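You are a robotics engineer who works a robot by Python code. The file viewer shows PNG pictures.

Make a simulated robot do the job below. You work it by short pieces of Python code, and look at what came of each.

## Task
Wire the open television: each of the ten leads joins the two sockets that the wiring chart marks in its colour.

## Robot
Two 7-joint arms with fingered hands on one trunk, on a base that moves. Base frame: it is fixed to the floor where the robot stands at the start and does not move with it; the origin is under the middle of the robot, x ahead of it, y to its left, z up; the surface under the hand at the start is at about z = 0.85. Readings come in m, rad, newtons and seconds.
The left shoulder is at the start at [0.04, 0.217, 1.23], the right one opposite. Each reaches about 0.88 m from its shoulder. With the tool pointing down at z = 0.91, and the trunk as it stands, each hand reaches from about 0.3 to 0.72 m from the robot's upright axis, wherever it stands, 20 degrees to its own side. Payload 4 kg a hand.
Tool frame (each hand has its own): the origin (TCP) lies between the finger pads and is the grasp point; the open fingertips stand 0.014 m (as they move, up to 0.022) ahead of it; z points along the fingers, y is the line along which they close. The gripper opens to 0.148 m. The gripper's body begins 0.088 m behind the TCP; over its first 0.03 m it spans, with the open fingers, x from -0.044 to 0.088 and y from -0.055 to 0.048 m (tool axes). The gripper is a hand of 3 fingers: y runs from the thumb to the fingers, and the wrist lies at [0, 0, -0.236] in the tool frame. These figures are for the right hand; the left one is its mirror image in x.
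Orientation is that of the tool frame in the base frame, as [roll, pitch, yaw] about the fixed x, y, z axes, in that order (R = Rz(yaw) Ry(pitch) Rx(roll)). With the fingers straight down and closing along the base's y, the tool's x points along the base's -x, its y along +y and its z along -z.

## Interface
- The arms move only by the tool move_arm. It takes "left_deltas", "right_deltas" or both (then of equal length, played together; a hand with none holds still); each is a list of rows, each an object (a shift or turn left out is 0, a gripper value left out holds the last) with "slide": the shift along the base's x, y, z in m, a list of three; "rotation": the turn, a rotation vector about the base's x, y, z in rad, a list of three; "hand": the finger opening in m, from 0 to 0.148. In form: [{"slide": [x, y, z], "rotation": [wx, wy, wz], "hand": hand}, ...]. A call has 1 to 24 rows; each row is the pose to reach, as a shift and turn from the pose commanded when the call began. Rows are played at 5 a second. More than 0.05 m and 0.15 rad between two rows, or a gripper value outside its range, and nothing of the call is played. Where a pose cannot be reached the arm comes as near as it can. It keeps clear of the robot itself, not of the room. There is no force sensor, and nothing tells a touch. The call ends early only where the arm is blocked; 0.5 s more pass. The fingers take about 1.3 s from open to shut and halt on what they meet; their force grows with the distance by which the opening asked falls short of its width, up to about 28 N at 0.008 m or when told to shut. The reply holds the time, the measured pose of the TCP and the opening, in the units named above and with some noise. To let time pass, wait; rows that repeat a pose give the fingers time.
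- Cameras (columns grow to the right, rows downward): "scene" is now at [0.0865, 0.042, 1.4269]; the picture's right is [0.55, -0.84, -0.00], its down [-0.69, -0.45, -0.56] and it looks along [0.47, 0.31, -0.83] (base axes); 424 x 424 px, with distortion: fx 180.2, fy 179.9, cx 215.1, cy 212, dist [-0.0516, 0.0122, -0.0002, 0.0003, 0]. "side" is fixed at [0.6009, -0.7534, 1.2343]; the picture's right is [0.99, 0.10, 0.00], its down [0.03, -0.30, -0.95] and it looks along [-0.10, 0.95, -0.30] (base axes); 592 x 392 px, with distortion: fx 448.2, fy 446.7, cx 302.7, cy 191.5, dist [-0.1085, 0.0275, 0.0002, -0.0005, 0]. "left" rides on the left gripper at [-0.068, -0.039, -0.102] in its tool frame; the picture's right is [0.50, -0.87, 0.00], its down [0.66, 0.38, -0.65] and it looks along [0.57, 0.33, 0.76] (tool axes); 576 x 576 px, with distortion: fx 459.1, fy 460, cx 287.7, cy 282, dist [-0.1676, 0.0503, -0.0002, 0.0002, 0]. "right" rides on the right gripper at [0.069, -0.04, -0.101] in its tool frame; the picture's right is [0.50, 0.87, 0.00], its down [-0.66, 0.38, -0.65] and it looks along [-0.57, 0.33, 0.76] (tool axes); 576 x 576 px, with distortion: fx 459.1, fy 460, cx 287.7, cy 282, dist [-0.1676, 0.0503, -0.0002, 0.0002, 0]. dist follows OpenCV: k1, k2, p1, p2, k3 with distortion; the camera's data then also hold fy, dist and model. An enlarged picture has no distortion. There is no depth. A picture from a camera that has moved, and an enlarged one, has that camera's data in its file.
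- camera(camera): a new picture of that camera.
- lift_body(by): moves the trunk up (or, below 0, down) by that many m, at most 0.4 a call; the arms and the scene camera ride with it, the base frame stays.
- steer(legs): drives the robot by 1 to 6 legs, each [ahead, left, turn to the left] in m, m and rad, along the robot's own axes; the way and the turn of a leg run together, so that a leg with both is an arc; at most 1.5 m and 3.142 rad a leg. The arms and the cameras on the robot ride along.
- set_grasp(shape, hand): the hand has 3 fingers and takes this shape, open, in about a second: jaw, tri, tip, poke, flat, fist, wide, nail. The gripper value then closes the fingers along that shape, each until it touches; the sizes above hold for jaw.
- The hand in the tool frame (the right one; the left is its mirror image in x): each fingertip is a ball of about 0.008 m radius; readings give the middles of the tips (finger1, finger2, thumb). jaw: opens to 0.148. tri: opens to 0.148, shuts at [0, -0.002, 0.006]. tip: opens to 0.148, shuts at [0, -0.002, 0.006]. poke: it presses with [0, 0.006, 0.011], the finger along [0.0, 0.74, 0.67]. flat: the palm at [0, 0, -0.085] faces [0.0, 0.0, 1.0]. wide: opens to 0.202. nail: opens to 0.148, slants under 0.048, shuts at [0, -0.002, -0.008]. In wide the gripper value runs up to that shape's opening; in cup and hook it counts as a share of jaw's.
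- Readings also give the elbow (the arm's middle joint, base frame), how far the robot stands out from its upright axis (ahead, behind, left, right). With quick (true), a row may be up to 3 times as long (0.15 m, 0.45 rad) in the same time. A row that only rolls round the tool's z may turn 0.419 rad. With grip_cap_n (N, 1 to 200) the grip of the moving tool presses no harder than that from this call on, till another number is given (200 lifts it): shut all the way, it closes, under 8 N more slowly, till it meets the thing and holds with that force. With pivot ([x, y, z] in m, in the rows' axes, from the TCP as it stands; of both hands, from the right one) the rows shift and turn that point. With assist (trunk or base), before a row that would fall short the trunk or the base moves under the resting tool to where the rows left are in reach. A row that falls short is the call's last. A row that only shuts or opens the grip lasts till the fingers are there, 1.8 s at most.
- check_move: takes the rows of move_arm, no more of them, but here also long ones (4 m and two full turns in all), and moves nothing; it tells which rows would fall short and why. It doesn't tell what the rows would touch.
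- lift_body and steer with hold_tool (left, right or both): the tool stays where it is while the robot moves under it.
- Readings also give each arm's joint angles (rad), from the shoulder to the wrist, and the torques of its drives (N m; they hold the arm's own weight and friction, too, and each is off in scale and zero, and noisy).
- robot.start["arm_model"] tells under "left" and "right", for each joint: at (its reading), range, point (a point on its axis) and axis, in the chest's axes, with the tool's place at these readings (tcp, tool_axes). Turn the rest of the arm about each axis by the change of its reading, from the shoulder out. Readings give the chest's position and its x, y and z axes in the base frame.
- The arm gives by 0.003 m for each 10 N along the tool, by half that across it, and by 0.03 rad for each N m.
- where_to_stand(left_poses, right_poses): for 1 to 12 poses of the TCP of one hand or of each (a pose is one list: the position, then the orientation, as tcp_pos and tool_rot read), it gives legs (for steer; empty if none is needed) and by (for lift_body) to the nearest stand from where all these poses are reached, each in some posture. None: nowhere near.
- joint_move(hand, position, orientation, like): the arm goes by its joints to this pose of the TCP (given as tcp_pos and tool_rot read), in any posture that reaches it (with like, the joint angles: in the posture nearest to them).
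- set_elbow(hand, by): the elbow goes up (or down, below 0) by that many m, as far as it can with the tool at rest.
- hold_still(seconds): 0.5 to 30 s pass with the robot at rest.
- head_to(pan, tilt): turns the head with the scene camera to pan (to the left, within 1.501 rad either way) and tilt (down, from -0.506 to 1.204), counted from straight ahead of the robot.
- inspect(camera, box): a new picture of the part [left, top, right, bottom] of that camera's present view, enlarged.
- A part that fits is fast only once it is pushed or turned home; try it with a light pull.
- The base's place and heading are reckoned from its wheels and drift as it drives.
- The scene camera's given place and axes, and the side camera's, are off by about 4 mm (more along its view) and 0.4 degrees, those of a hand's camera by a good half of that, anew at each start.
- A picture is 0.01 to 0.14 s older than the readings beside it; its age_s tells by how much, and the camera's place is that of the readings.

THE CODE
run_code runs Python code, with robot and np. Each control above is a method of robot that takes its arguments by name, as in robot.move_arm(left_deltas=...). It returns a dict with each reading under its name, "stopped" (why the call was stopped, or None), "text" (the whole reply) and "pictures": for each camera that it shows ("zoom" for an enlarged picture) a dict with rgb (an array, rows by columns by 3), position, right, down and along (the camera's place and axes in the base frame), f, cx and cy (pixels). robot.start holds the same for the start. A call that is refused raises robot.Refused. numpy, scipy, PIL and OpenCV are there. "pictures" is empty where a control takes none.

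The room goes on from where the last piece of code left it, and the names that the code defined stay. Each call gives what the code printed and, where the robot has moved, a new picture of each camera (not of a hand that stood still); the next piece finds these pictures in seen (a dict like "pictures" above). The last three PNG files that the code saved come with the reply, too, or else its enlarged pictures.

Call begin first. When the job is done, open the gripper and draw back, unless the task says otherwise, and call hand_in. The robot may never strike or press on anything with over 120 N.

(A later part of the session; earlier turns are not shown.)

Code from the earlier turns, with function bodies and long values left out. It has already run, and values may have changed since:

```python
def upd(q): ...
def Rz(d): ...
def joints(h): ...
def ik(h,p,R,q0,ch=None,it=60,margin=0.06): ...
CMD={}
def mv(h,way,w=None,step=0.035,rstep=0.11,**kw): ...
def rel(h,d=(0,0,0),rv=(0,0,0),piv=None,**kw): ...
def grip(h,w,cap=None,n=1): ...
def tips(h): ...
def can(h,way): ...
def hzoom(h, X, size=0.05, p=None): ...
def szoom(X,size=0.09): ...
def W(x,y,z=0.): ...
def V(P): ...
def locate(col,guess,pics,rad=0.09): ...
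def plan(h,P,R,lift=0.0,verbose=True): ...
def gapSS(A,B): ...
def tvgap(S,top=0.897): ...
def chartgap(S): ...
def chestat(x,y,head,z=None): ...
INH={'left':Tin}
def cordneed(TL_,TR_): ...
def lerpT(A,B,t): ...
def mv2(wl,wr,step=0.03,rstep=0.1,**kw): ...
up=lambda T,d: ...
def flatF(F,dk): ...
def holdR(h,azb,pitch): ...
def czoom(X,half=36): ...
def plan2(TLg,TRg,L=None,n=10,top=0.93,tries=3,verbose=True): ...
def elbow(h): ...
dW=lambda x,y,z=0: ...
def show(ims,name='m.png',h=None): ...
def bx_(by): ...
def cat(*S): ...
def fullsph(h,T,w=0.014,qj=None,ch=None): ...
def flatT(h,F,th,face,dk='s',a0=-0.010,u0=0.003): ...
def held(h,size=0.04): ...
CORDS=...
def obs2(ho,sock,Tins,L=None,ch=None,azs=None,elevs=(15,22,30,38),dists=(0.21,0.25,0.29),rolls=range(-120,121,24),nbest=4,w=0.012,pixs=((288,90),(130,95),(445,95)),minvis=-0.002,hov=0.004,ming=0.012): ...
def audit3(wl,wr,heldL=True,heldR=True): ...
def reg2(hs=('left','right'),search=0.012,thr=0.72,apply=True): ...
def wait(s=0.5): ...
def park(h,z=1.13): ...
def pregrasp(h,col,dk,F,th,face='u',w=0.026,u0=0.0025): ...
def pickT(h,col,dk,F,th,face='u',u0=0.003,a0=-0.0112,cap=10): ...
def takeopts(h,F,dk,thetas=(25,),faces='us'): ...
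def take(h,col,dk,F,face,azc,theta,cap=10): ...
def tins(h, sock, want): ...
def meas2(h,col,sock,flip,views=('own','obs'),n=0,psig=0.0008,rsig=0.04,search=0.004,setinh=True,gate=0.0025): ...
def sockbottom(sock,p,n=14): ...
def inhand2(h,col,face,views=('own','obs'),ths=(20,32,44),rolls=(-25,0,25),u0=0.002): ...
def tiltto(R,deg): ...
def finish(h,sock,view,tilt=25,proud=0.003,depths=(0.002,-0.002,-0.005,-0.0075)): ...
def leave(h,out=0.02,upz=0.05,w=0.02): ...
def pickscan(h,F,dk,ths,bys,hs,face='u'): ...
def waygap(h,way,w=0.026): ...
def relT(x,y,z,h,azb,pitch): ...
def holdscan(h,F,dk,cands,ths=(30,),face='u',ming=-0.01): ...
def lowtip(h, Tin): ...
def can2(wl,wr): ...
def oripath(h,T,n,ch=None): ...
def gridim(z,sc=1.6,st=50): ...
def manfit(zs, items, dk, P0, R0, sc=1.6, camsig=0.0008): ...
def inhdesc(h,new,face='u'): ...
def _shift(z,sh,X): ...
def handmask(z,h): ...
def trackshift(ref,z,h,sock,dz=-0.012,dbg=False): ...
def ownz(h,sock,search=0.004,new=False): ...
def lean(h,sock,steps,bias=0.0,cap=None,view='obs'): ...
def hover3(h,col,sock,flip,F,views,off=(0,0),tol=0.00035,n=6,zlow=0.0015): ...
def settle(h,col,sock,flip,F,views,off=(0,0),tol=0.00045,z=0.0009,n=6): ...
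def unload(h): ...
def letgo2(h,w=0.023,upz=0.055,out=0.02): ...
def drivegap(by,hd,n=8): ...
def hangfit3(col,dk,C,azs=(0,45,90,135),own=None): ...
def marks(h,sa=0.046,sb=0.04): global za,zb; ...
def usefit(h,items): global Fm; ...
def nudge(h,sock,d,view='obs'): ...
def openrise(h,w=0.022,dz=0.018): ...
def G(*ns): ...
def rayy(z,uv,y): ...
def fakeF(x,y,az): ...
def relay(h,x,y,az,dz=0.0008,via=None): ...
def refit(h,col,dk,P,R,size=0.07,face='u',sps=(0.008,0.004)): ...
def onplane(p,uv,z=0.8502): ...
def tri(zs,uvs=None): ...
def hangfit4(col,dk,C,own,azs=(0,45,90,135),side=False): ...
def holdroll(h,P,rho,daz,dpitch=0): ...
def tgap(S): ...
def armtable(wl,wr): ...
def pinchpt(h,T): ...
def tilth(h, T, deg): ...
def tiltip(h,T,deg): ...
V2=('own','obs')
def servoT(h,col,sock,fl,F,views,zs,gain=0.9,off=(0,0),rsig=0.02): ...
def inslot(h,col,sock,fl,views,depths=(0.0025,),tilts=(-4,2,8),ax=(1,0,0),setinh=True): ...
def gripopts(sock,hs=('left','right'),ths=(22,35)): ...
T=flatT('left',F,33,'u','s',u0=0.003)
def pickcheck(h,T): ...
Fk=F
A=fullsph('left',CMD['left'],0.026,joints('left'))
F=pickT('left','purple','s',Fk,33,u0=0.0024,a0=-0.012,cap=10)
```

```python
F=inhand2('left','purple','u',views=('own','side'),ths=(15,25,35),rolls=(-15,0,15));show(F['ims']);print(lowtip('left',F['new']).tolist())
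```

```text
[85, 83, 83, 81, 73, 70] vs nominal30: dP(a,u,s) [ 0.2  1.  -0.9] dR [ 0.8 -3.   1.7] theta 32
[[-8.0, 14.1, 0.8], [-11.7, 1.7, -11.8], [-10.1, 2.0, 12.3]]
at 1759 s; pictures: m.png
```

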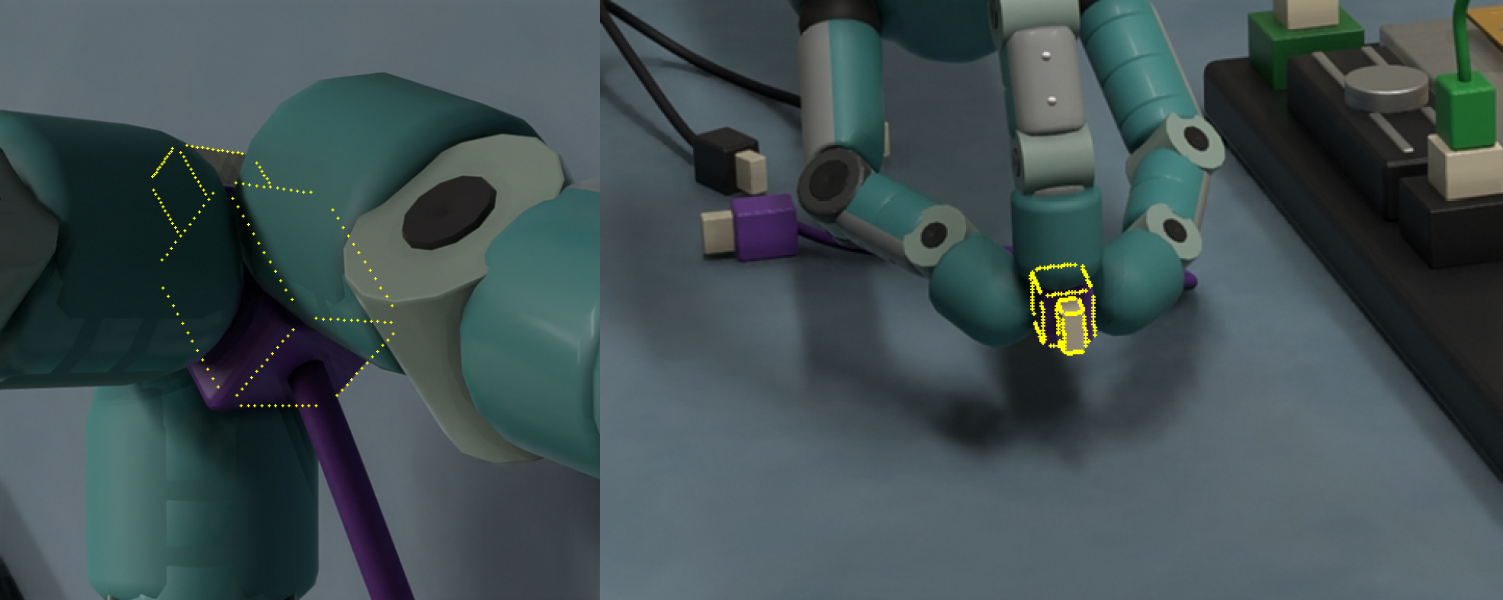

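```python
INH['left']=F['new']
Th=(W(0.45,-0.10,1.25),holdR('left',62,5))
T1=(CMD['left'][0]+dW(-0.01,0.02,0.09),CMD['left'][1]);T2=(CMD['left'][0]+dW(-0.01,0.04,0.22),lerpT(CMD['left'],Th,0.5)[1])
way=[T1,T2,Th];ok=can('left',way);print(ok);g=waygap('left',way)
if ok[0]:
    mv('left',way,step=0.02,rstep=0.07,verbose=False);wait(5.0)
    print(joints('left').round(2),V(elbow('left')),tips('left').ravel()*1000)
    g=CMD['left'][0]+dW(0.02,0.02,-0.235);zs=[hzoom('right',g,0.2),czoom(g,50),szoom(g,0.1)];show([z['rgb'] for z in zs]+[held('left')])
```

```text
(True, 'every row is in reach')
chart 0.252 table 0.120 other 0.197 [ 1.63  0.59 -1.52  1.42 -0.51  1.48  2.31]
[ 1.69  0.6  -1.64  1.45 -0.42  1.44  2.24] [0.439  0.1256 1.267 ] [ -4.9   2.6   2.8  13.4   6.6   4.1  -0.1 -13.    5.3]
at 1769 s; pictures: scene, left, side, m.png
```

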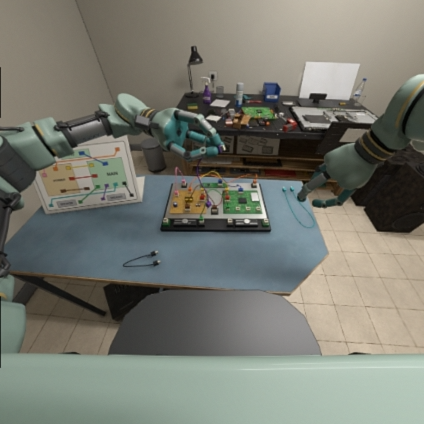

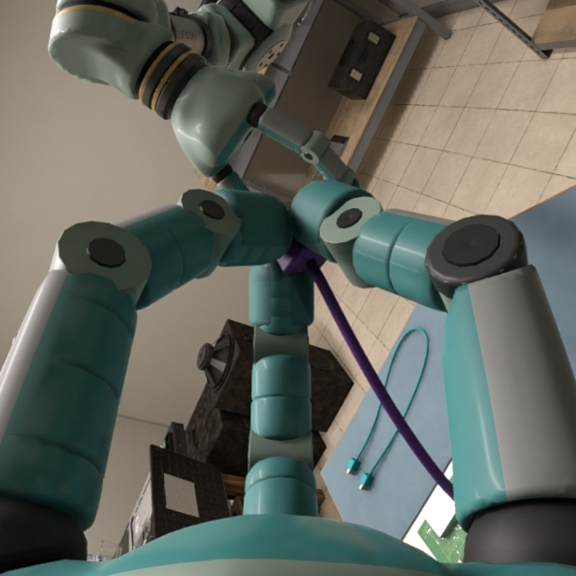

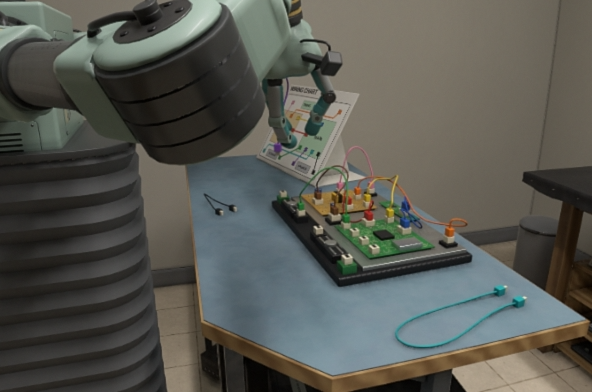

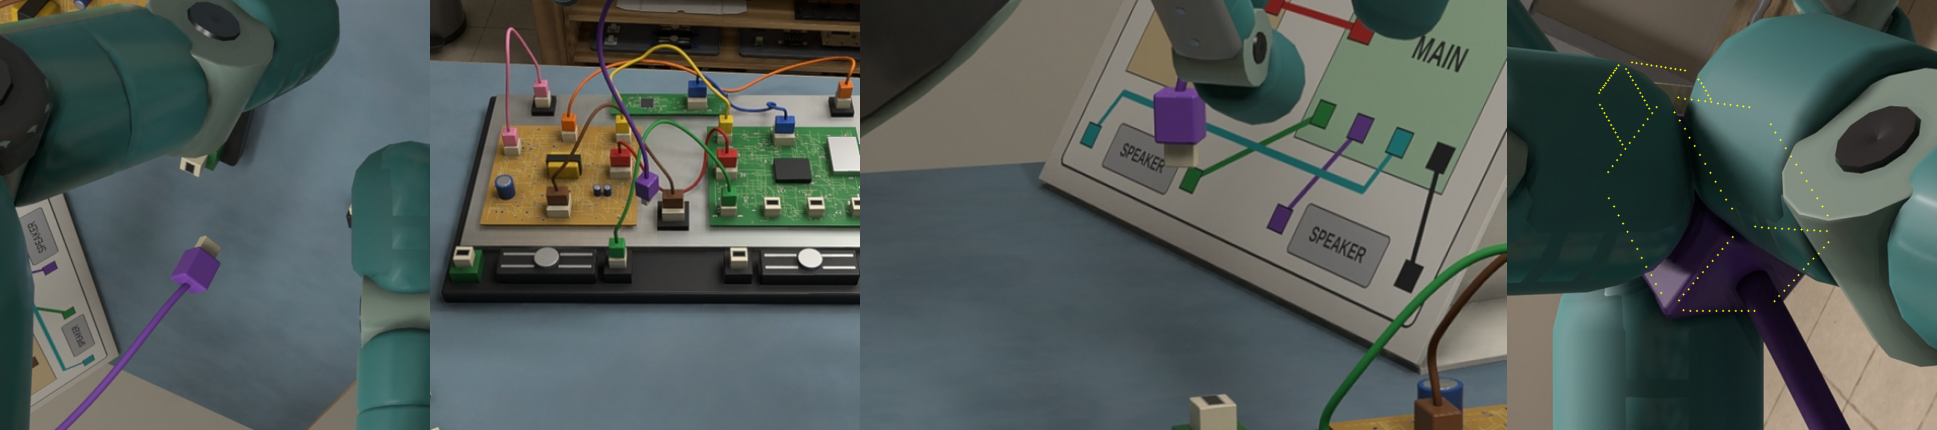

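```python
C,e=tri(list(zip(zs,[(196*576/430,270*576/430),(217*424/430,186*424/430),(320*392/430,115*392/430)])));print(V(C),e)
F=hangfit4('purple','s',C,'right',side=True);show(F['ims'])
takeopts('right',F,'s',thetas=(22,28))
for fc in 'us':
    print(fc);holdscan('right',F,'s',[(0.45,-0.10,1.25,62),(0.45,-0.10,1.25,85),(0.45,-0.12,1.25,45),(0.45,-0.12,1.25,30)],ths=(24,),face=fc)
```

```text
[ 0.4672 -0.0841  1.0476] [np.float64(0.0012942008092683194), np.float64(0.0003551651389680519), np.float64(0.0011971091115438237)]
[83, 179, 91, 94] P(tv) [ 0.4683 -0.083   1.0389] saz 56.0 a [ 0.027  0.018 -0.999] inl 179/323 med 0.130 u az 146 s az 56
u 22 az 146 cost 0.55 margin 0.45 gap -0.012 cord 0.014
u 22 az 326 cost 0.57 margin 0.32 gap 0.010 cord 0.018
u 28 az 146 cost 0.61 margin 0.41 gap 0.006 cord 0.026
u 28 az 326 cost 0.82 margin 0.25 gap 0.027 cord 0.029
s 22 az 56 cost 2.18 margin 0.11 gap -0.071 cord 0.009
s 22 az 236 cost 0.16 margin 0.51 gap -0.026 cord 0.022
s 28 az 236 cost 0.17 margin 0.43 gap -0.007 cord 0.032
u
holder az0 61.988282707995225
(0.45, -0.1, 1.25, 62) th 24 az 326 cost 0.64 marg 0.30 hm 0.77 gap 0.015 cord 0.019
(0.45, -0.1, 1.25, 85) th 24 az 349 cost 2.29 marg 0.12 hm 0.47 gap 0.015 cord 0.019
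(0.45, -0.12, 1.25, 45) th 24 az 309 cost 0.31 marg 0.41 hm 0.74 gap 0.015 cord 0.019
s
holder az0 61.988282707995225
(0.45, -0.1, 1.25, 85) th 24 az 259 cost 0.16 marg 0.59 hm 0.47 gap 0.001 cord 0.020
at 1769 s; pictures: m.png
```

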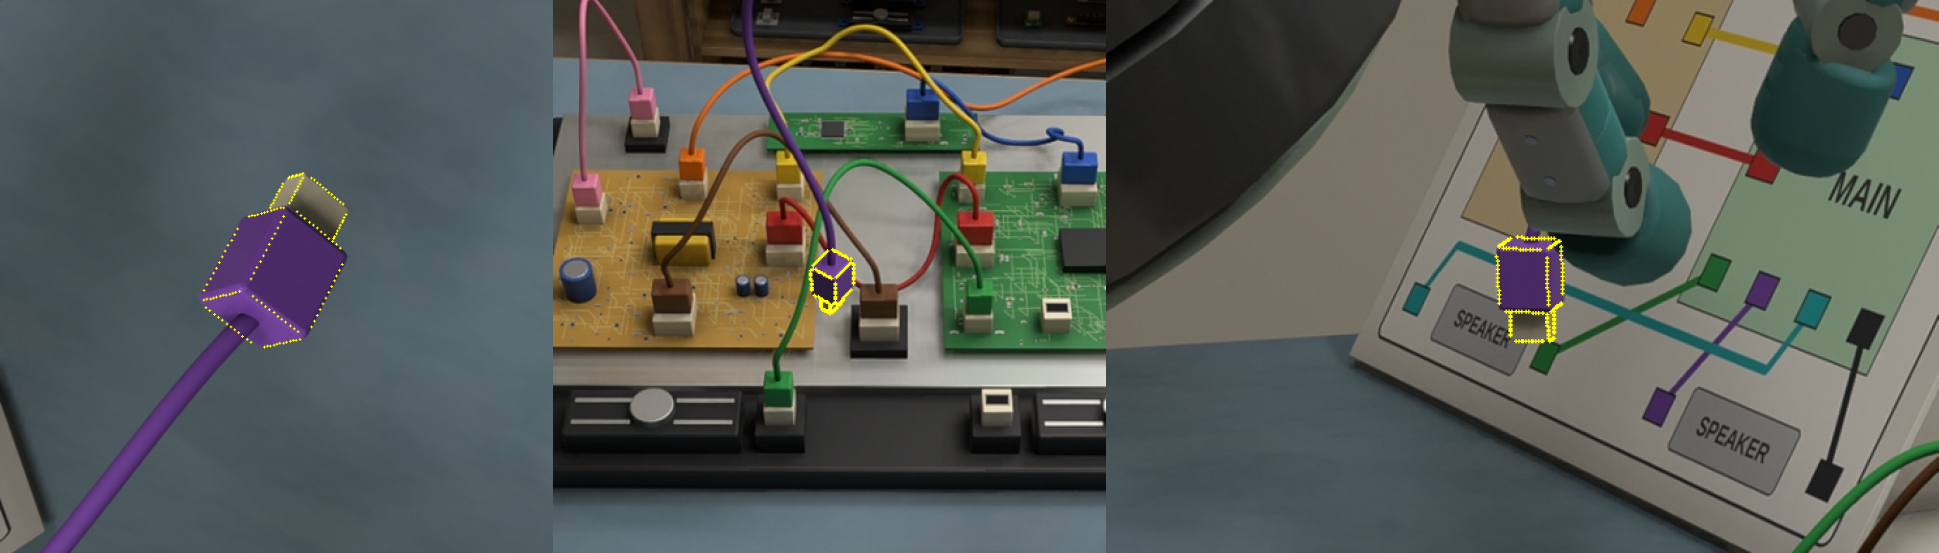

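```python
T0=CMD['left'];Rr=Rz(45-62);Th=(W(0.45,-0.11,1.25),Rr@T0[1]);print(can('left',[Th]))
mv('left',[Th],step=0.008,rstep=0.04,verbose=False);wait(4)
C=Th[0]+Rr@(F['P']+[0,0,0.008]-T0[0])
F=hangfit4('purple','s',C,'right',side=True,azs=(20,45,70));show(F['ims'],name='a.png')
takeopts('right',F,'s',thetas=(25,),faces='u')
```

```text
(True, 'every row is in reach')
[157, 138, 136] P(tv) [ 0.4694 -0.0981  1.0416] saz 54.5 a [ 0.009 -0.001 -1.   ] inl 157/283 med 0.130 u az 145 s az 55
u 25 az 145 cost 0.57 margin 0.45 gap -0.000 cord 0.022
u 25 az 325 cost 0.77 margin 0.25 gap 0.007 cord 0.021
at 1775 s; pictures: scene, left, side, a.png
```

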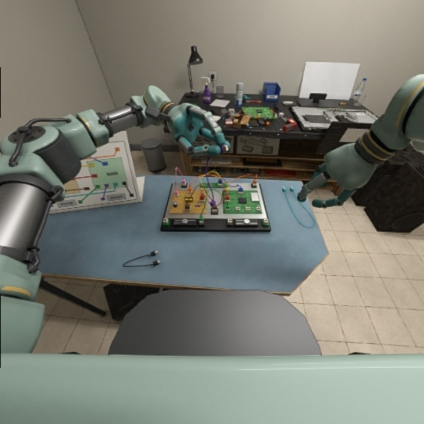

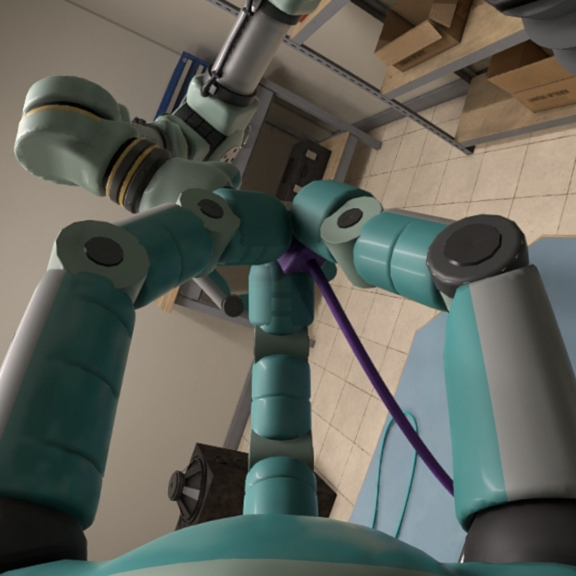

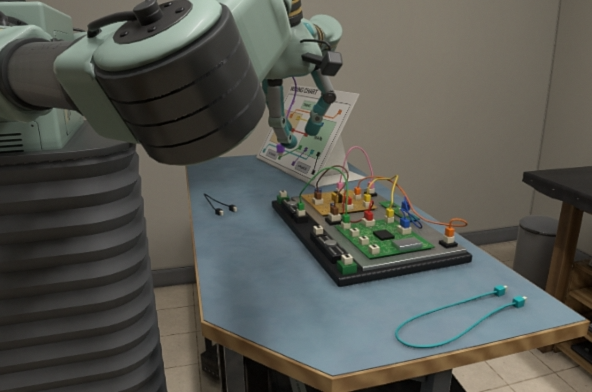

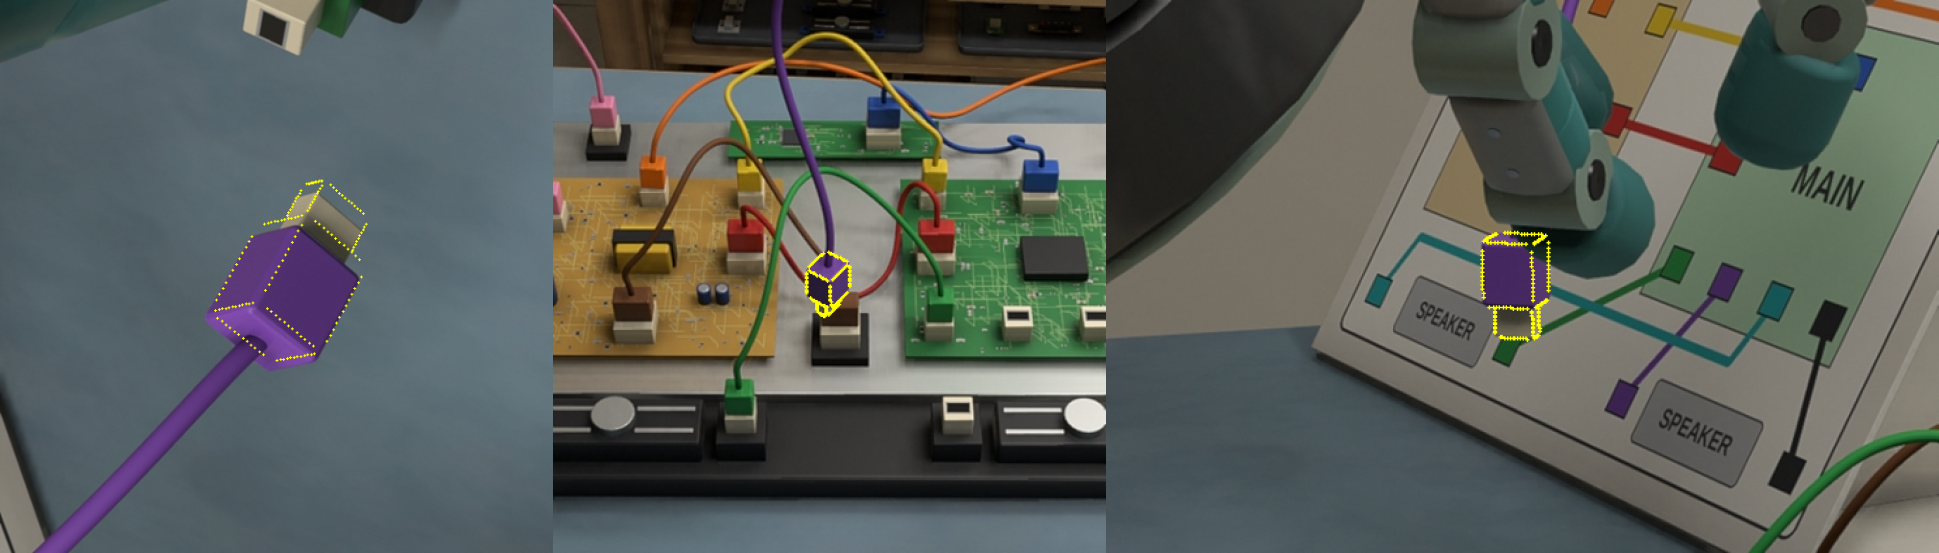

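```python
T0=CMD['left'];Rr=Rz(85-45);Th=(W(0.43,-0.14,1.25),Rr@T0[1]);ok=can('left',[Th]);print(ok);waygap('left',[Th])
if ok[0]:
    mv('left',[Th],step=0.008,rstep=0.05,verbose=False);wait(4)
    C=Th[0]+Rr@(F['P']+[0,0,0.008]-T0[0])
    zs=[hzoom('right',C,0.12),czoom(C,36)];C2=locate('purple',C,zs,rad=0.04);print(V(C),C2 is not None and V(C2))
    F=hangfit4('purple','s',C2,'right',side=True,azs=(30,55,80));show(F['ims'],name='a.png')
    takeopts('right',F,'s',thetas=(22,25),faces='u')
```

```text
(True, 'every row is in reach')
chart 0.277 table 0.325 other 0.159 [ 1.73  0.75 -1.66  1.94 -0.17  0.56  2.59]
[ 0.4371 -0.1183  1.0496] [ 0.4341 -0.1174  1.0514]
[156, 162, 150] P(tv) [ 0.4348 -0.1184  1.0429] saz 54.9 a [ 0.015 -0.003 -1.   ] inl 162/311 med 0.142 u az 145 s az 55
u 22 az 145 cost 0.52 margin 0.52 gap -0.030 cord 0.015
u 22 az 325 cost 0.57 margin 0.29 gap 0.011 cord 0.017
u 25 az 145 cost 0.55 margin 0.49 gap -0.025 cord 0.021
u 25 az 325 cost 0.69 margin 0.25 gap 0.021 cord 0.022
at 1783 s; pictures: scene, left, side, a.png
```

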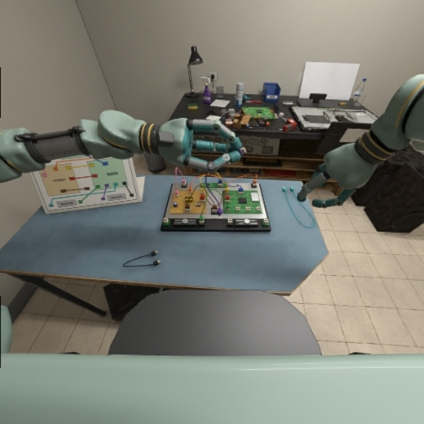

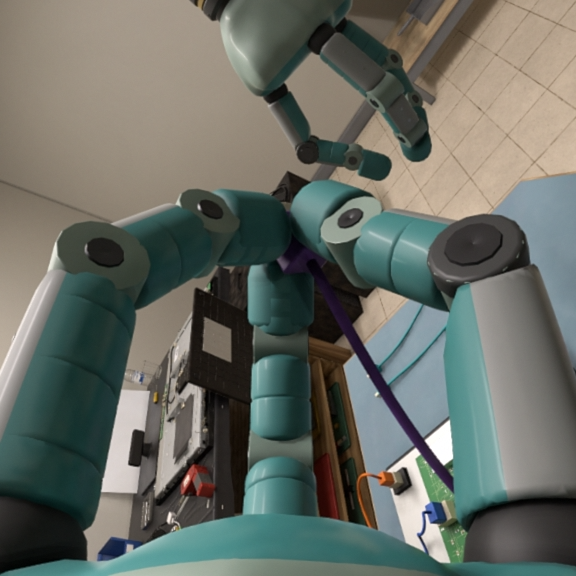

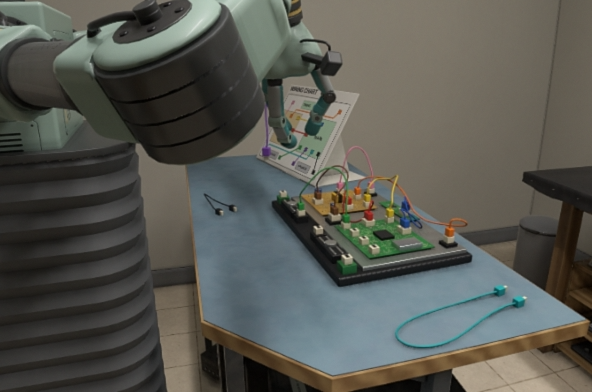

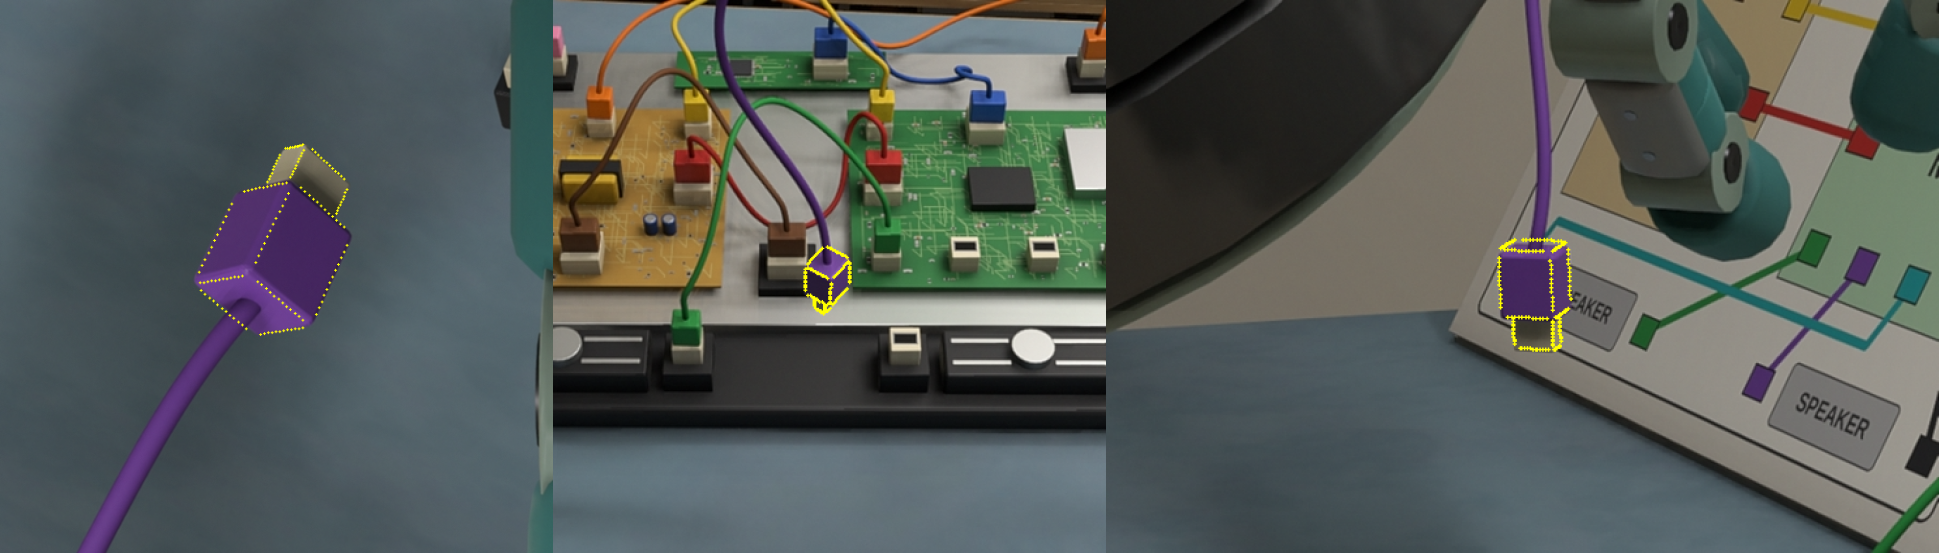

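```python
Fh=F;F=take('right','purple','s',F,'u',325,25,cap=10);print(joints('right').round(2))
```

```text
face u az 325 tool z [-0.33  0.24 -0.91] hand gap 0.021 tv 0.177
[79, 75, 35, 32] P(tv) [ 0.4354 -0.1171  1.0418] saz -123.5 a [-0.024  0.004 -1.   ] inl 79/91 med 0.079
P(tv) [ 0.4367 -0.1171  1.0431] saz -121.9 a [-0.042 -0.006 -0.999] inl 73/90 med 0.067 d [ -3.4   9.4 -16.7] rv [-1.5  2.9  3.1]
P(tv) [ 0.4354 -0.1172  1.0418] saz -122.2 a [-0.025 -0.    -1.   ] inl 79/97 med 0.051 d [-0.8  0.8 -2.5] rv [ 0.8 -1.  -0.3]
P(tv) [ 0.4348 -0.1159  1.0425] saz -122.6 a [-0.02   0.006 -1.   ] inl 73/97 med 0.053 d [-0.3 -0.1  0.1] rv [ 0.1  0.1 -0.3]
True
[  4.6   2.    2.  -11.8   7.2   5.8  -0.1 -12.5   5.7] 0.0103
[ 1.36  0.29 -1.09  1.5   2.7  -2.4  -2.47]
at 1798 s; pictures: scene, right, side, m.png
```

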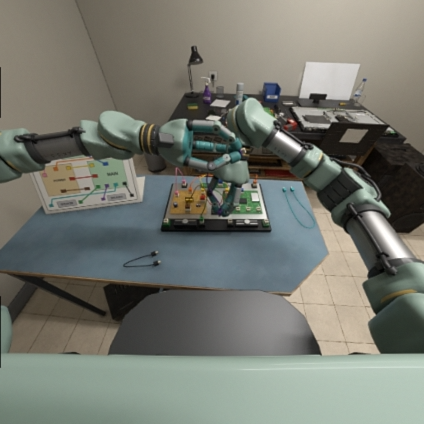

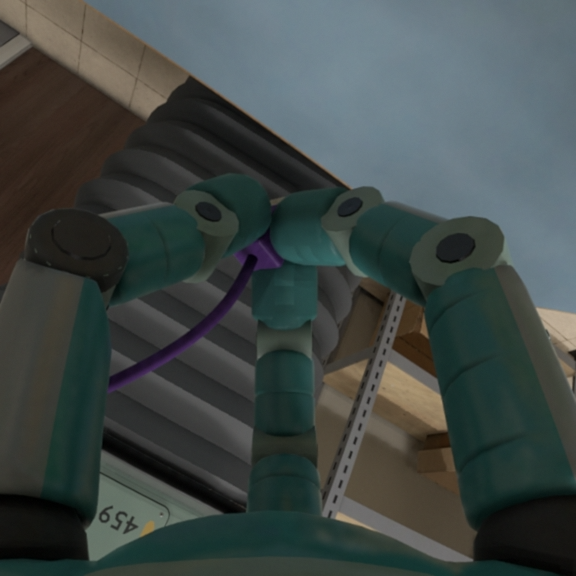

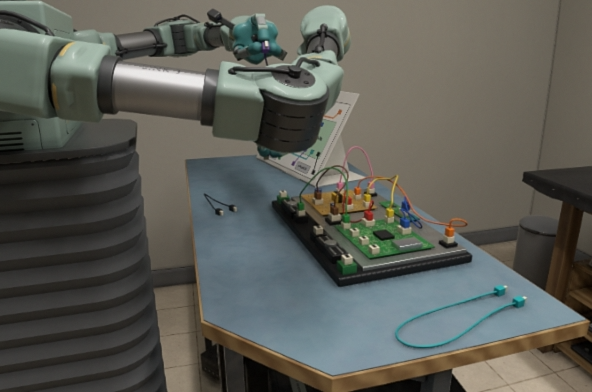

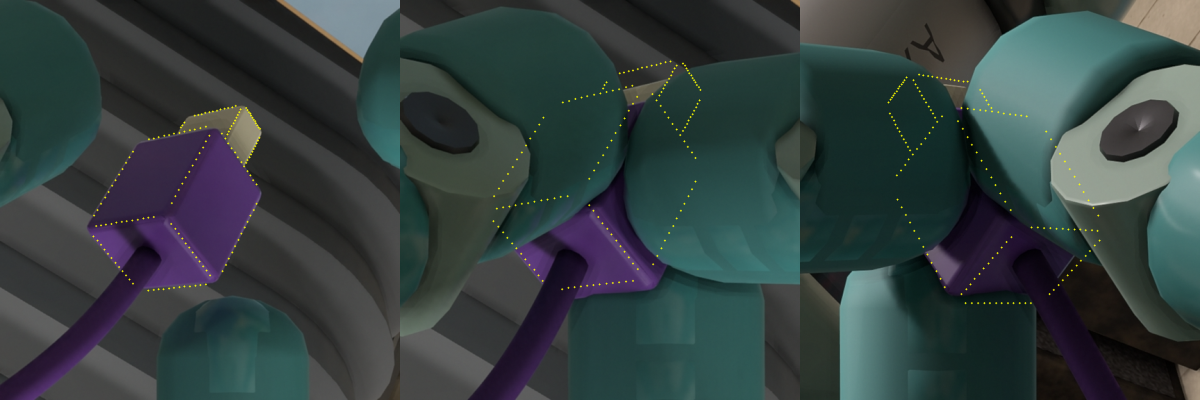

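```python
TiR,flR=tins('right','purpleA',270)
LP=cordneed(CMD['left'],CMD['right']);print(LP,joints('left').round(2))
for hd in(0,12):
    O=obs2('left','purpleA',TiR,L=LP,ch=chestat(bx_(-0.1),-0.1,hd),azs=range(114,171,8),elevs=(15,22,30),dists=(0.21,0.24),rolls=(-72,-48,-24,0),nbest=5)
    if hd==0:O0=O
```

```text
right purpleA flip 0 z [-0.    0.42 -0.91] cords {} plugs 0.027
0.21080203237742434 [ 1.74  0.75 -1.66  1.96 -0.17  0.54  2.61]
271 candidates
sc -0.66 az 114 el 15 D 0.21 roll 0 vis 8.1 gap 0.044 cord 0.009 need 0.170 (288, 90) [ 0.561 -0.127  0.962] [ 1.1  0.6 -1.3  1.7 -2.1  0.8  1.7]
sc -0.48 az 130 el 15 D 0.21 roll 0 vis 12.6 gap 0.033 cord 0.021 need 0.163 (445, 95) [ 0.507 -0.16   0.958] [ 1.1  0.5 -1.3  1.9 -2.3  0.8  2. ]
sc -0.46 az 114 el 22 D 0.21 roll -48 vis 9.4 gap 0.042 cord 0.005 need 0.160 (445, 95) [ 0.564 -0.134  0.985] [ 1.3  0.5 -1.5  1.2 -0.8  1.   1.2]
sc -0.43 az 114 el 22 D 0.21 roll 0 vis 9.4 gap 0.038 cord 0.003 need 0.168 (288, 90) [ 0.565 -0.134  0.971] [ 1.2  0.5 -1.3  1.7 -2.1  0.9  1.8]
sc -0.43 az 122 el 22 D 0.21 roll -48 vis 12.2 gap 0.053 cord 0.008 need 0.193 (288, 90) [ 0.581 -0.117  0.957] [ 1.5  0.5 -1.9  1.5 -0.8  0.4  2. ]
270 candidates
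sc -0.60 az 122 el 22 D 0.21 roll 0 vis 12.2 gap 0.029 cord 0.010 need 0.158 (445, 95) [ 0.517 -0.155  0.967] [ 1.5  0.2 -1.9  1.5 -1.3  0.5  1.4]
sc -0.51 az 114 el 22 D 0.21 roll 0 vis 9.4 gap 0.038 cord 0.003 need 0.168 (288, 90) [ 0.565 -0.134  0.971] [ 1.6  0.2 -2.   1.5 -1.3  0.4  1.6]
sc -0.44 az 130 el 15 D 0.21 roll 0 vis 12.6 gap 0.033 cord 0.021 need 0.163 (445, 95) [ 0.507 -0.16   0.958] [ 1.1  0.3 -1.4  1.7 -2.1  0.8  1.7]
sc -0.41 az 122 el 15 D 0.21 roll 0 vis 13.2 gap 0.037 cord 0.006 need 0.162 (445, 95) [ 0.512 -0.148  0.958] [ 1.4  0.3 -1.8  1.6 -1.3  0.4  1.3]
sc -0.38 az 122 el 22 D 0.21 roll -48 vis 12.2 gap 0.053 cord 0.008 need 0.193 (288, 90) [ 0.581 -0.117  0.957] [ 1.4  0.2 -1.8  1.2 -0.8  0.6  1.8]
at 1798 s; pictures: none, as the robot has not moved
```

```python
O=obs2('left','purpleA',TiR,L=LP+0.02,azs=(124,130,136),elevs=(20,24),dists=(0.21,0.23),rolls=(-24,-12,0,12),nbest=6,pixs=((445,95),(380,92)))
TO=O[0]
pl=plan2(up(TO,0.02),up(TiR,0.045),L=LP+0.01)
if pl:
    audit3(*pl);print(armtable(*pl))
    print([round(float(cordneed(a,b)),3) for a,b in zip(*pl)]);print([V(a[0]).round(2).tolist() for a in pl[0]]);print([V(a[0]).round(2).tolist() for a in pl[1]])
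```

```text
92 candidates
sc -0.72 az 124 el 20 D 0.21 roll 12 vis 12.4 gap 0.035 cord 0.021 need 0.162 (445, 95) [ 0.506 -0.157  0.956] [ 1.6  0.4 -2.1  1.8 -2.2  0.4  2.3]
sc -0.67 az 130 el 20 D 0.21 roll 12 vis 11.9 gap 0.033 cord 0.033 need 0.163 (445, 95) [ 0.503 -0.166  0.956] [ 1.6  0.4 -2.   1.9 -2.5  0.5  2.6]
sc -0.66 az 124 el 24 D 0.23 roll -12 vis 11.7 gap 0.038 cord 0.009 need 0.174 (445, 95) [ 0.516 -0.142  0.985] [ 1.6  0.5 -2.   1.7 -1.2  0.4  1.7]
sc -0.65 az 124 el 24 D 0.23 roll 12 vis 11.7 gap 0.039 cord 0.014 need 0.176 (380, 92) [ 0.515 -0.142  0.974] [ 1.7  0.5 -2.1  1.9 -2.3  0.5  2.5]
sc -0.63 az 124 el 20 D 0.23 roll 12 vis 12.4 gap 0.054 cord 0.021 need 0.180 (445, 95) [ 0.496 -0.141  0.962] [ 1.6  0.5 -2.1  1.9 -2.2  0.4  2.3]
sc -0.62 az 124 el 20 D 0.23 roll 12 vis 12.4 gap 0.046 cord 0.011 need 0.178 (380, 92) [ 0.512 -0.137  0.968] [ 1.6  0.5 -2.   1.9 -2.5  0.5  2.5]
plan2 cost 0.12 hh 0.034 cord 0.188 tv 0.013 True
full gap 0.029 (start 0.029) min|j6| 0.23 cords 0.025 chart 0.257 [ 1.7  0.4 -2.1  1.9 -2.2  0.3  2.4] [ 1.1  0.4 -0.8  1.3  2.  -2.  -2.3]
{'left': np.float64(0.1141), 'right': np.float64(0.15490000000000012)}
[0.18, 0.164, 0.164, 0.172, 0.181, 0.188, 0.187, 0.178, 0.163, 0.152]
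[[0.45, -0.12, 1.19], [0.46, -0.1, 1.15], [0.46, -0.09, 1.11], [0.46, -0.1, 1.09], [0.46, -0.11, 1.09], [0.45, -0.12, 1.08], [0.46, -0.14, 1.07], [0.47, -0.15, 1.05], [0.48, -0.15, 1.02], [0.51, -0.16, 0.98]]
[[0.47, -0.12, 1.03], [0.49, -0.13, 1.01], [0.51, -0.14, 0.99], [0.52, -0.16, 0.98], [0.52, -0.18, 0.98], [0.52, -0.19, 0.97], [0.53, -0.21, 0.97], [0.54, -0.21, 0.97], [0.57, -0.21, 0.96], [0.59, -0.21, 0.95]]
at 1798 s; pictures: scene, side
```

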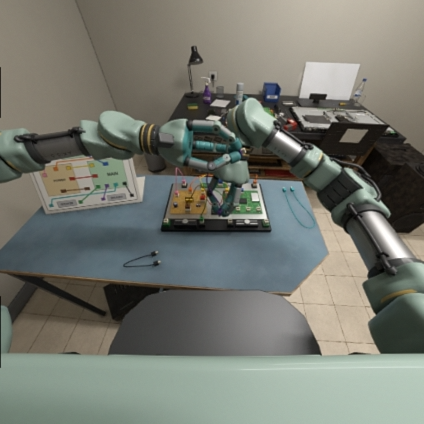

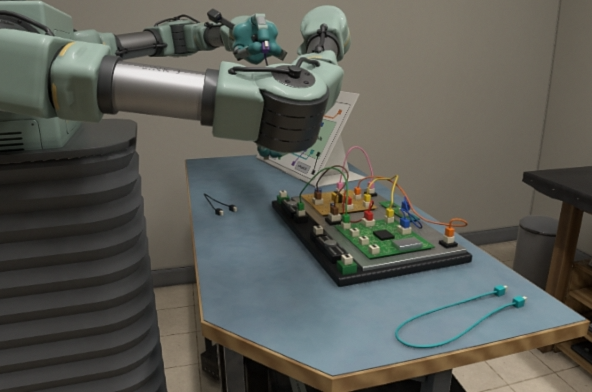

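```python
upd(robot.set_elbow(hand='left',by=float(1.13-elbow('left')[2])));print(V(elbow('left')),joints('left').round(2))
g=audit3(*pl);a_=armtable(*pl);ok=can2(*pl);print(a_,ok)
```

```text
[0.4334 0.1741 1.2233] [ 1.6   0.74 -1.4   1.95 -0.56  0.6   2.99]
full gap 0.029 (start 0.029) min|j6| 0.62 cords 0.025 chart 0.251 [ 1.6  0.5 -1.8  1.9 -2.1  0.6  2. ] [ 1.1  0.4 -0.8  1.3  2.  -2.  -2.3]
{'left': np.float64(0.1141), 'right': np.float64(0.14920000000000008)} (True, ['every row is in reach', 'left fingertips at the last pose, as now bent (base frame): [[0.525, 0.075, 0.97], [0.534, 0.065, 0.982], [0.537, 0.083, 0.969]]'])
at 1800 s; pictures: scene, side
```

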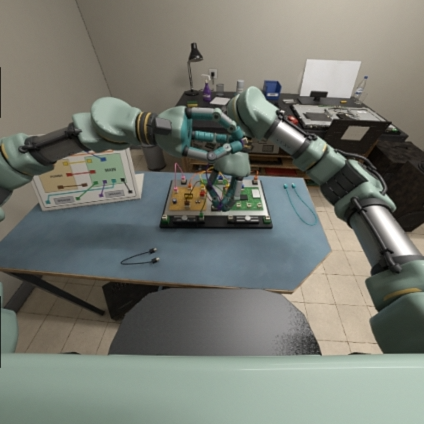

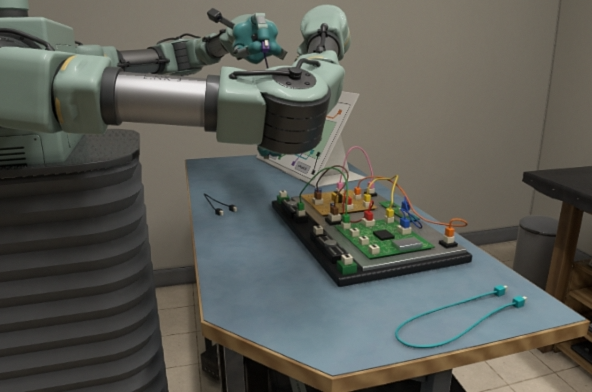

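```python
mv2(*pl,step=0.02,rstep=0.08,verbose=False);wait(1.0);reg2()
print(joints('left').round(2),joints('right').round(2),V(elbow('left')))
TiR,flR=tins('right','purpleA',270)
mv2([TO],[up(TiR,0.026)],step=0.01,verbose=False);wait(1.0)
F=inhand2('right','purple','u',views=('own','obs'),ths=(16,25,34),rolls=(-15,0,15));show(F['ims']);print(lowtip('right',F['new']).tolist())
```

```text
reg2 ['l:blackB', 'l:blackA', 'l:tealA', 'l:purpleA', 'r:tealA', 'r:purpleA'] shift [-0.1  1.2] yaw 0.17 res 0.8
[ 1.62  0.5  -1.88  1.92 -2.08  0.56  2.09] [ 1.16  0.43 -0.87  1.3   2.06 -2.02 -2.27] [0.4404 0.093  1.216 ]
right purpleA flip 0 z [-0.    0.42 -0.91] cords {} plugs 0.027
[100, 100, 99, 99, 98, 98] vs nominal30: dP(a,u,s) [-0.2  0.7 -0.7] dR [ 0.3 -0.7 -4.3] theta 26
[[-8.3, 13.3, 0.2], [-10.7, 1.3, 13.4], [-10.8, 2.2, -10.4]]
at 1810 s; pictures: scene, right, left, side, m.png
```

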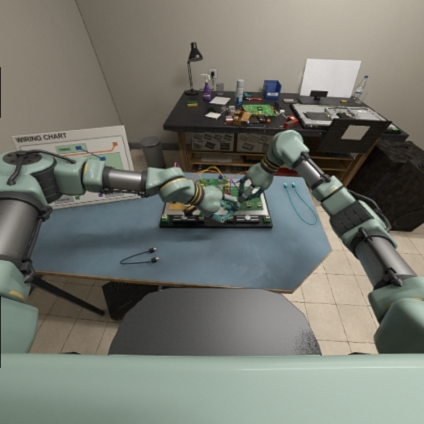

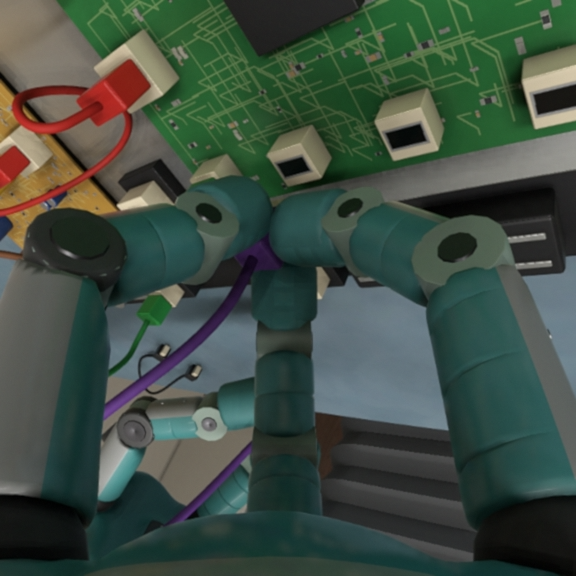

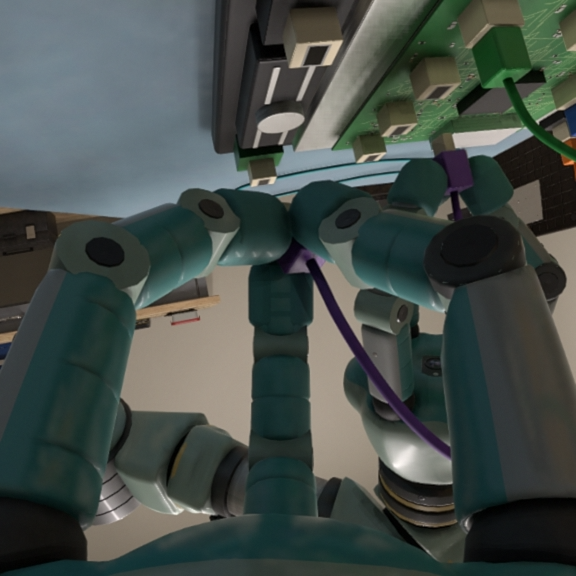

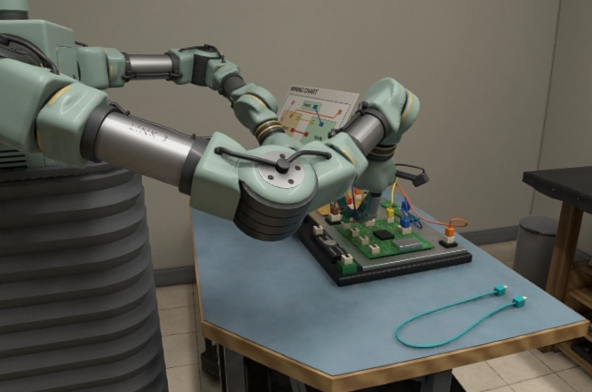

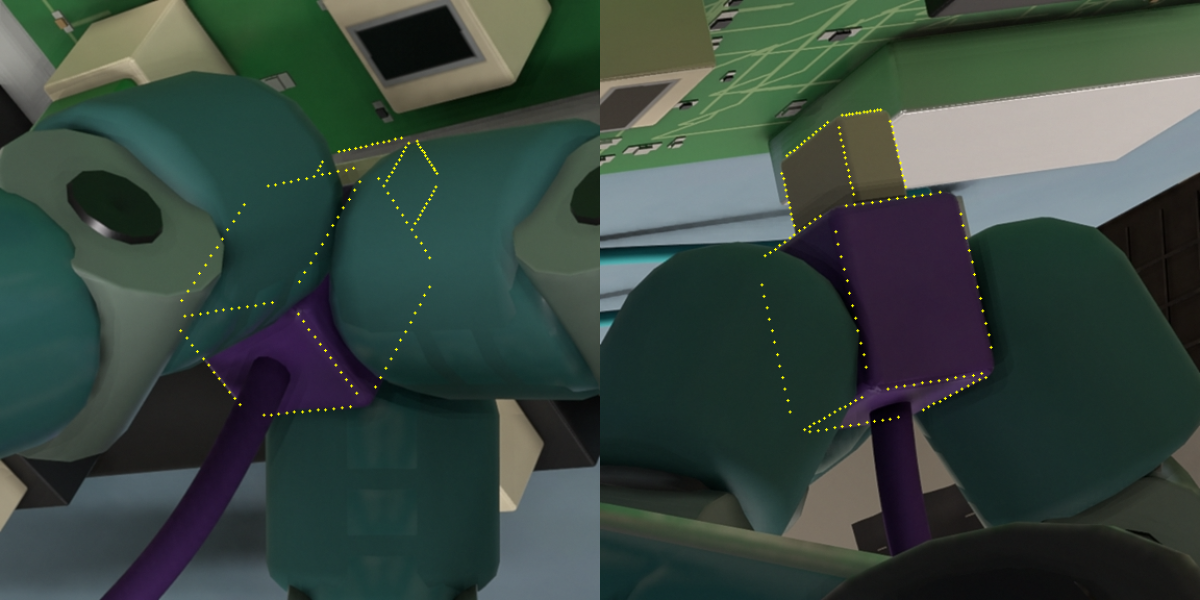

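```python
INH['right']=F['new'];TiR,flR=tins('right','purpleA',270)
mv('right',[up(TiR,0.022),up(TiR,0.018)],step=0.006,rstep=0.04,verbose=False);wait(0.8)
F=meas2('right','purple','purpleA',flR,V2,new=True,gate=0.004,psig=0.001,rsig=0.02)
F=hover3('right','purple','purpleA',flR,F,V2,n=4);print(F['ok']);show(F['ims'])
```

```text
right purpleA flip 0 z [ 0.01  0.43 -0.9 ] cords {} plugs 0.026
tip-slot [ 0.2 -4.4 10.2] rot [-1.  -0.3 -0.2] inl 86/95 cam [[-1.2, 1.3], [-0.3, -0.8]] vs hand [ 0.4 -1.   0.1] [-0.9 -0.4 -0.4]
   track n 117 [-0.6 -0.7] edge fix [-0.2  0.1] sc 19/29 tip-slot [-0.5  0.3  4.6] rot [ 0.   1.  -0.1] inl 97/120 cam [[-0.7, -0.6], [-0.1, -0.9]] vs hand [ 0.2 -0.4  0.3] [1.2 1.2 0.1]
   track n 133 [-0.5 -0.3] edge fix [-0.3  0. ] sc 15/29 tip-slot [-1.6  0.   1.4] rot [-0.2  1.9 -0.8] inl 98/118 cam [[-0.5, -0.3], [0.0, -0.9]] vs hand [-0.7  0.2 -0.8] [-0.3  1.  -0.7]
   track n 135 [-0.3 -0.2] edge fix [-0.2  0. ] sc 14/29 tip-slot [-0.6  1.5  2.1] rot [ 0.   2.1 -0.7] inl 97/117 cam [[-0.3, -0.2], [-0.1, -0.9]] vs hand [0.  0.  0.7] [0.3 0.1 0.1]
   track n 123 [-0.1 -0.8] edge fix [-0.3  0.1] sc 12/29 tip-slot [-0.8  0.2  2.8] rot [ 0.5  2.  -1.1] inl 88/112 cam [[-0.1, -0.8], [-0.1, -1.0]] vs hand [-1.   1.2 -0.3] [ 0.4 -0.  -0.5]
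False
at 1817 s; pictures: scene, right, side, m.png
```

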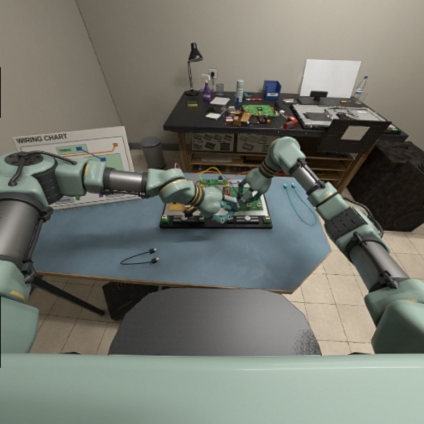

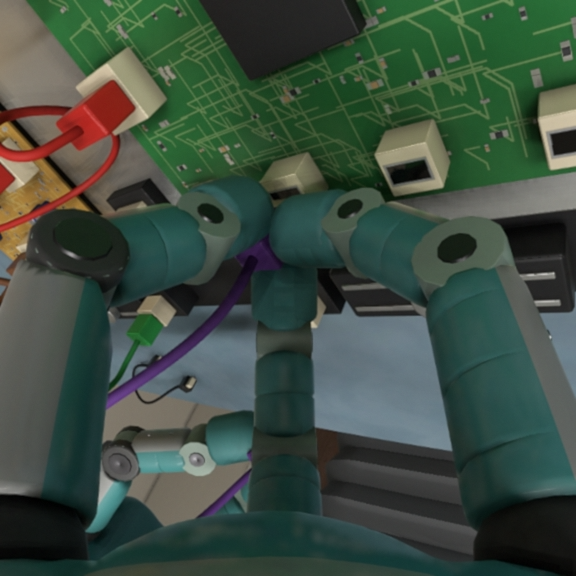

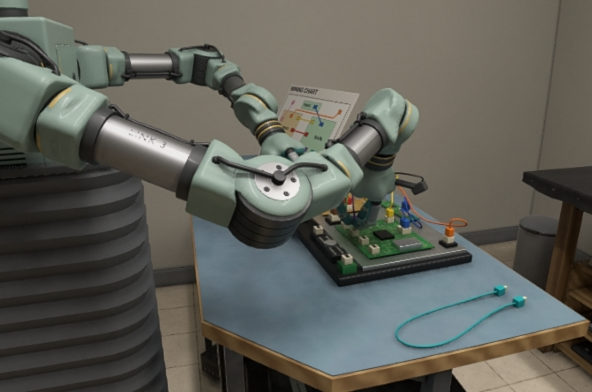

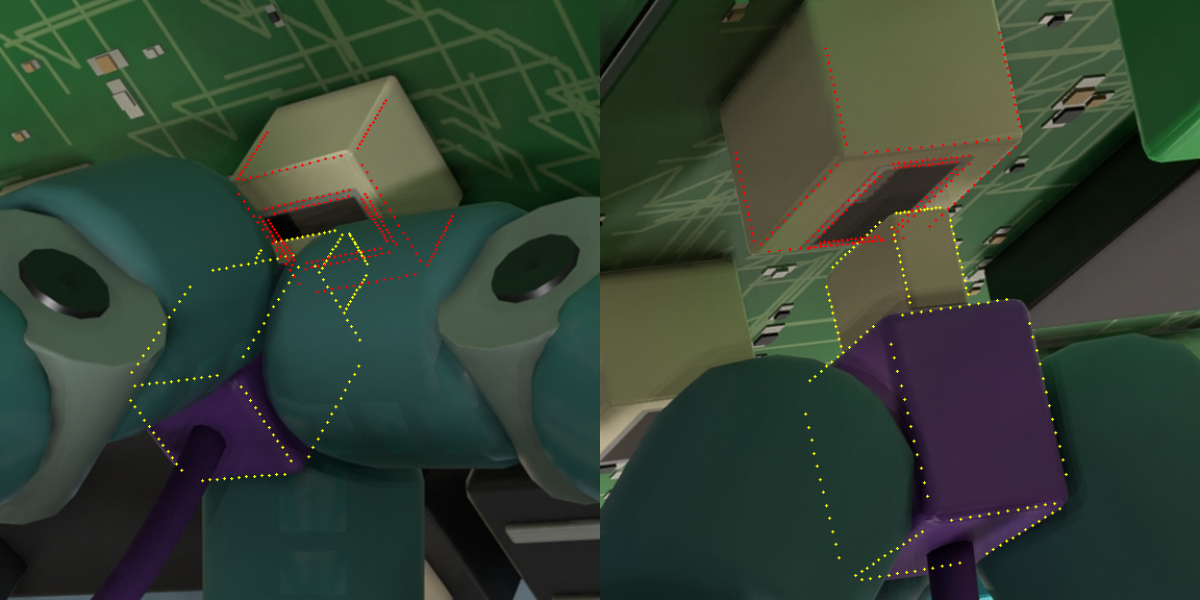

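```python
F=servoT('right','purple','purpleA',flR,F,V2,(0.0012,),gain=0.8)
F,ok=settle('right','purple','purpleA',flR,F,V2,tol=0.0006,n=3);print(ok);show(F['ims'])
```

```text
track n 135 [0.4 1. ] edge fix [ 0.3 -0.6] sc 9/29 tip-slot [0.7 0.8 1.1] rot [ 0.1  1.5 -1.4] inl 93/107 cam [[0.4, 1.0], [0.0, -0.9]] vs hand [ 0.2 -0.3  0.4] [-0.5 -0.5 -0.3]
   track n 132 [-0.9  0.5] edge fix [-0.1  0.1] sc 9/29 tip-slot [-1.  -0.2  1.4] rot [ 0.3  1.8 -1.3] inl 90/109 cam [[-0.9, 0.5], [-0.1, -0.9]] vs hand [ 0.3 -0.1  0.3] [0.2 0.2 0.2]
   track n 126 [-0.   0.5] edge fix [ 0.6 -0.6] sc 8/29 tip-slot [ 0.4 -0.2  0.9] rot [ 0.1  1.6 -1.3] inl 92/109 cam [[-0.0, 0.5], [-0.1, -1.0]] vs hand [-0.5  0.6 -0.7] [-0.1 -0.2 -0.1]
True
at 1820 s; pictures: scene, side, m.png
```

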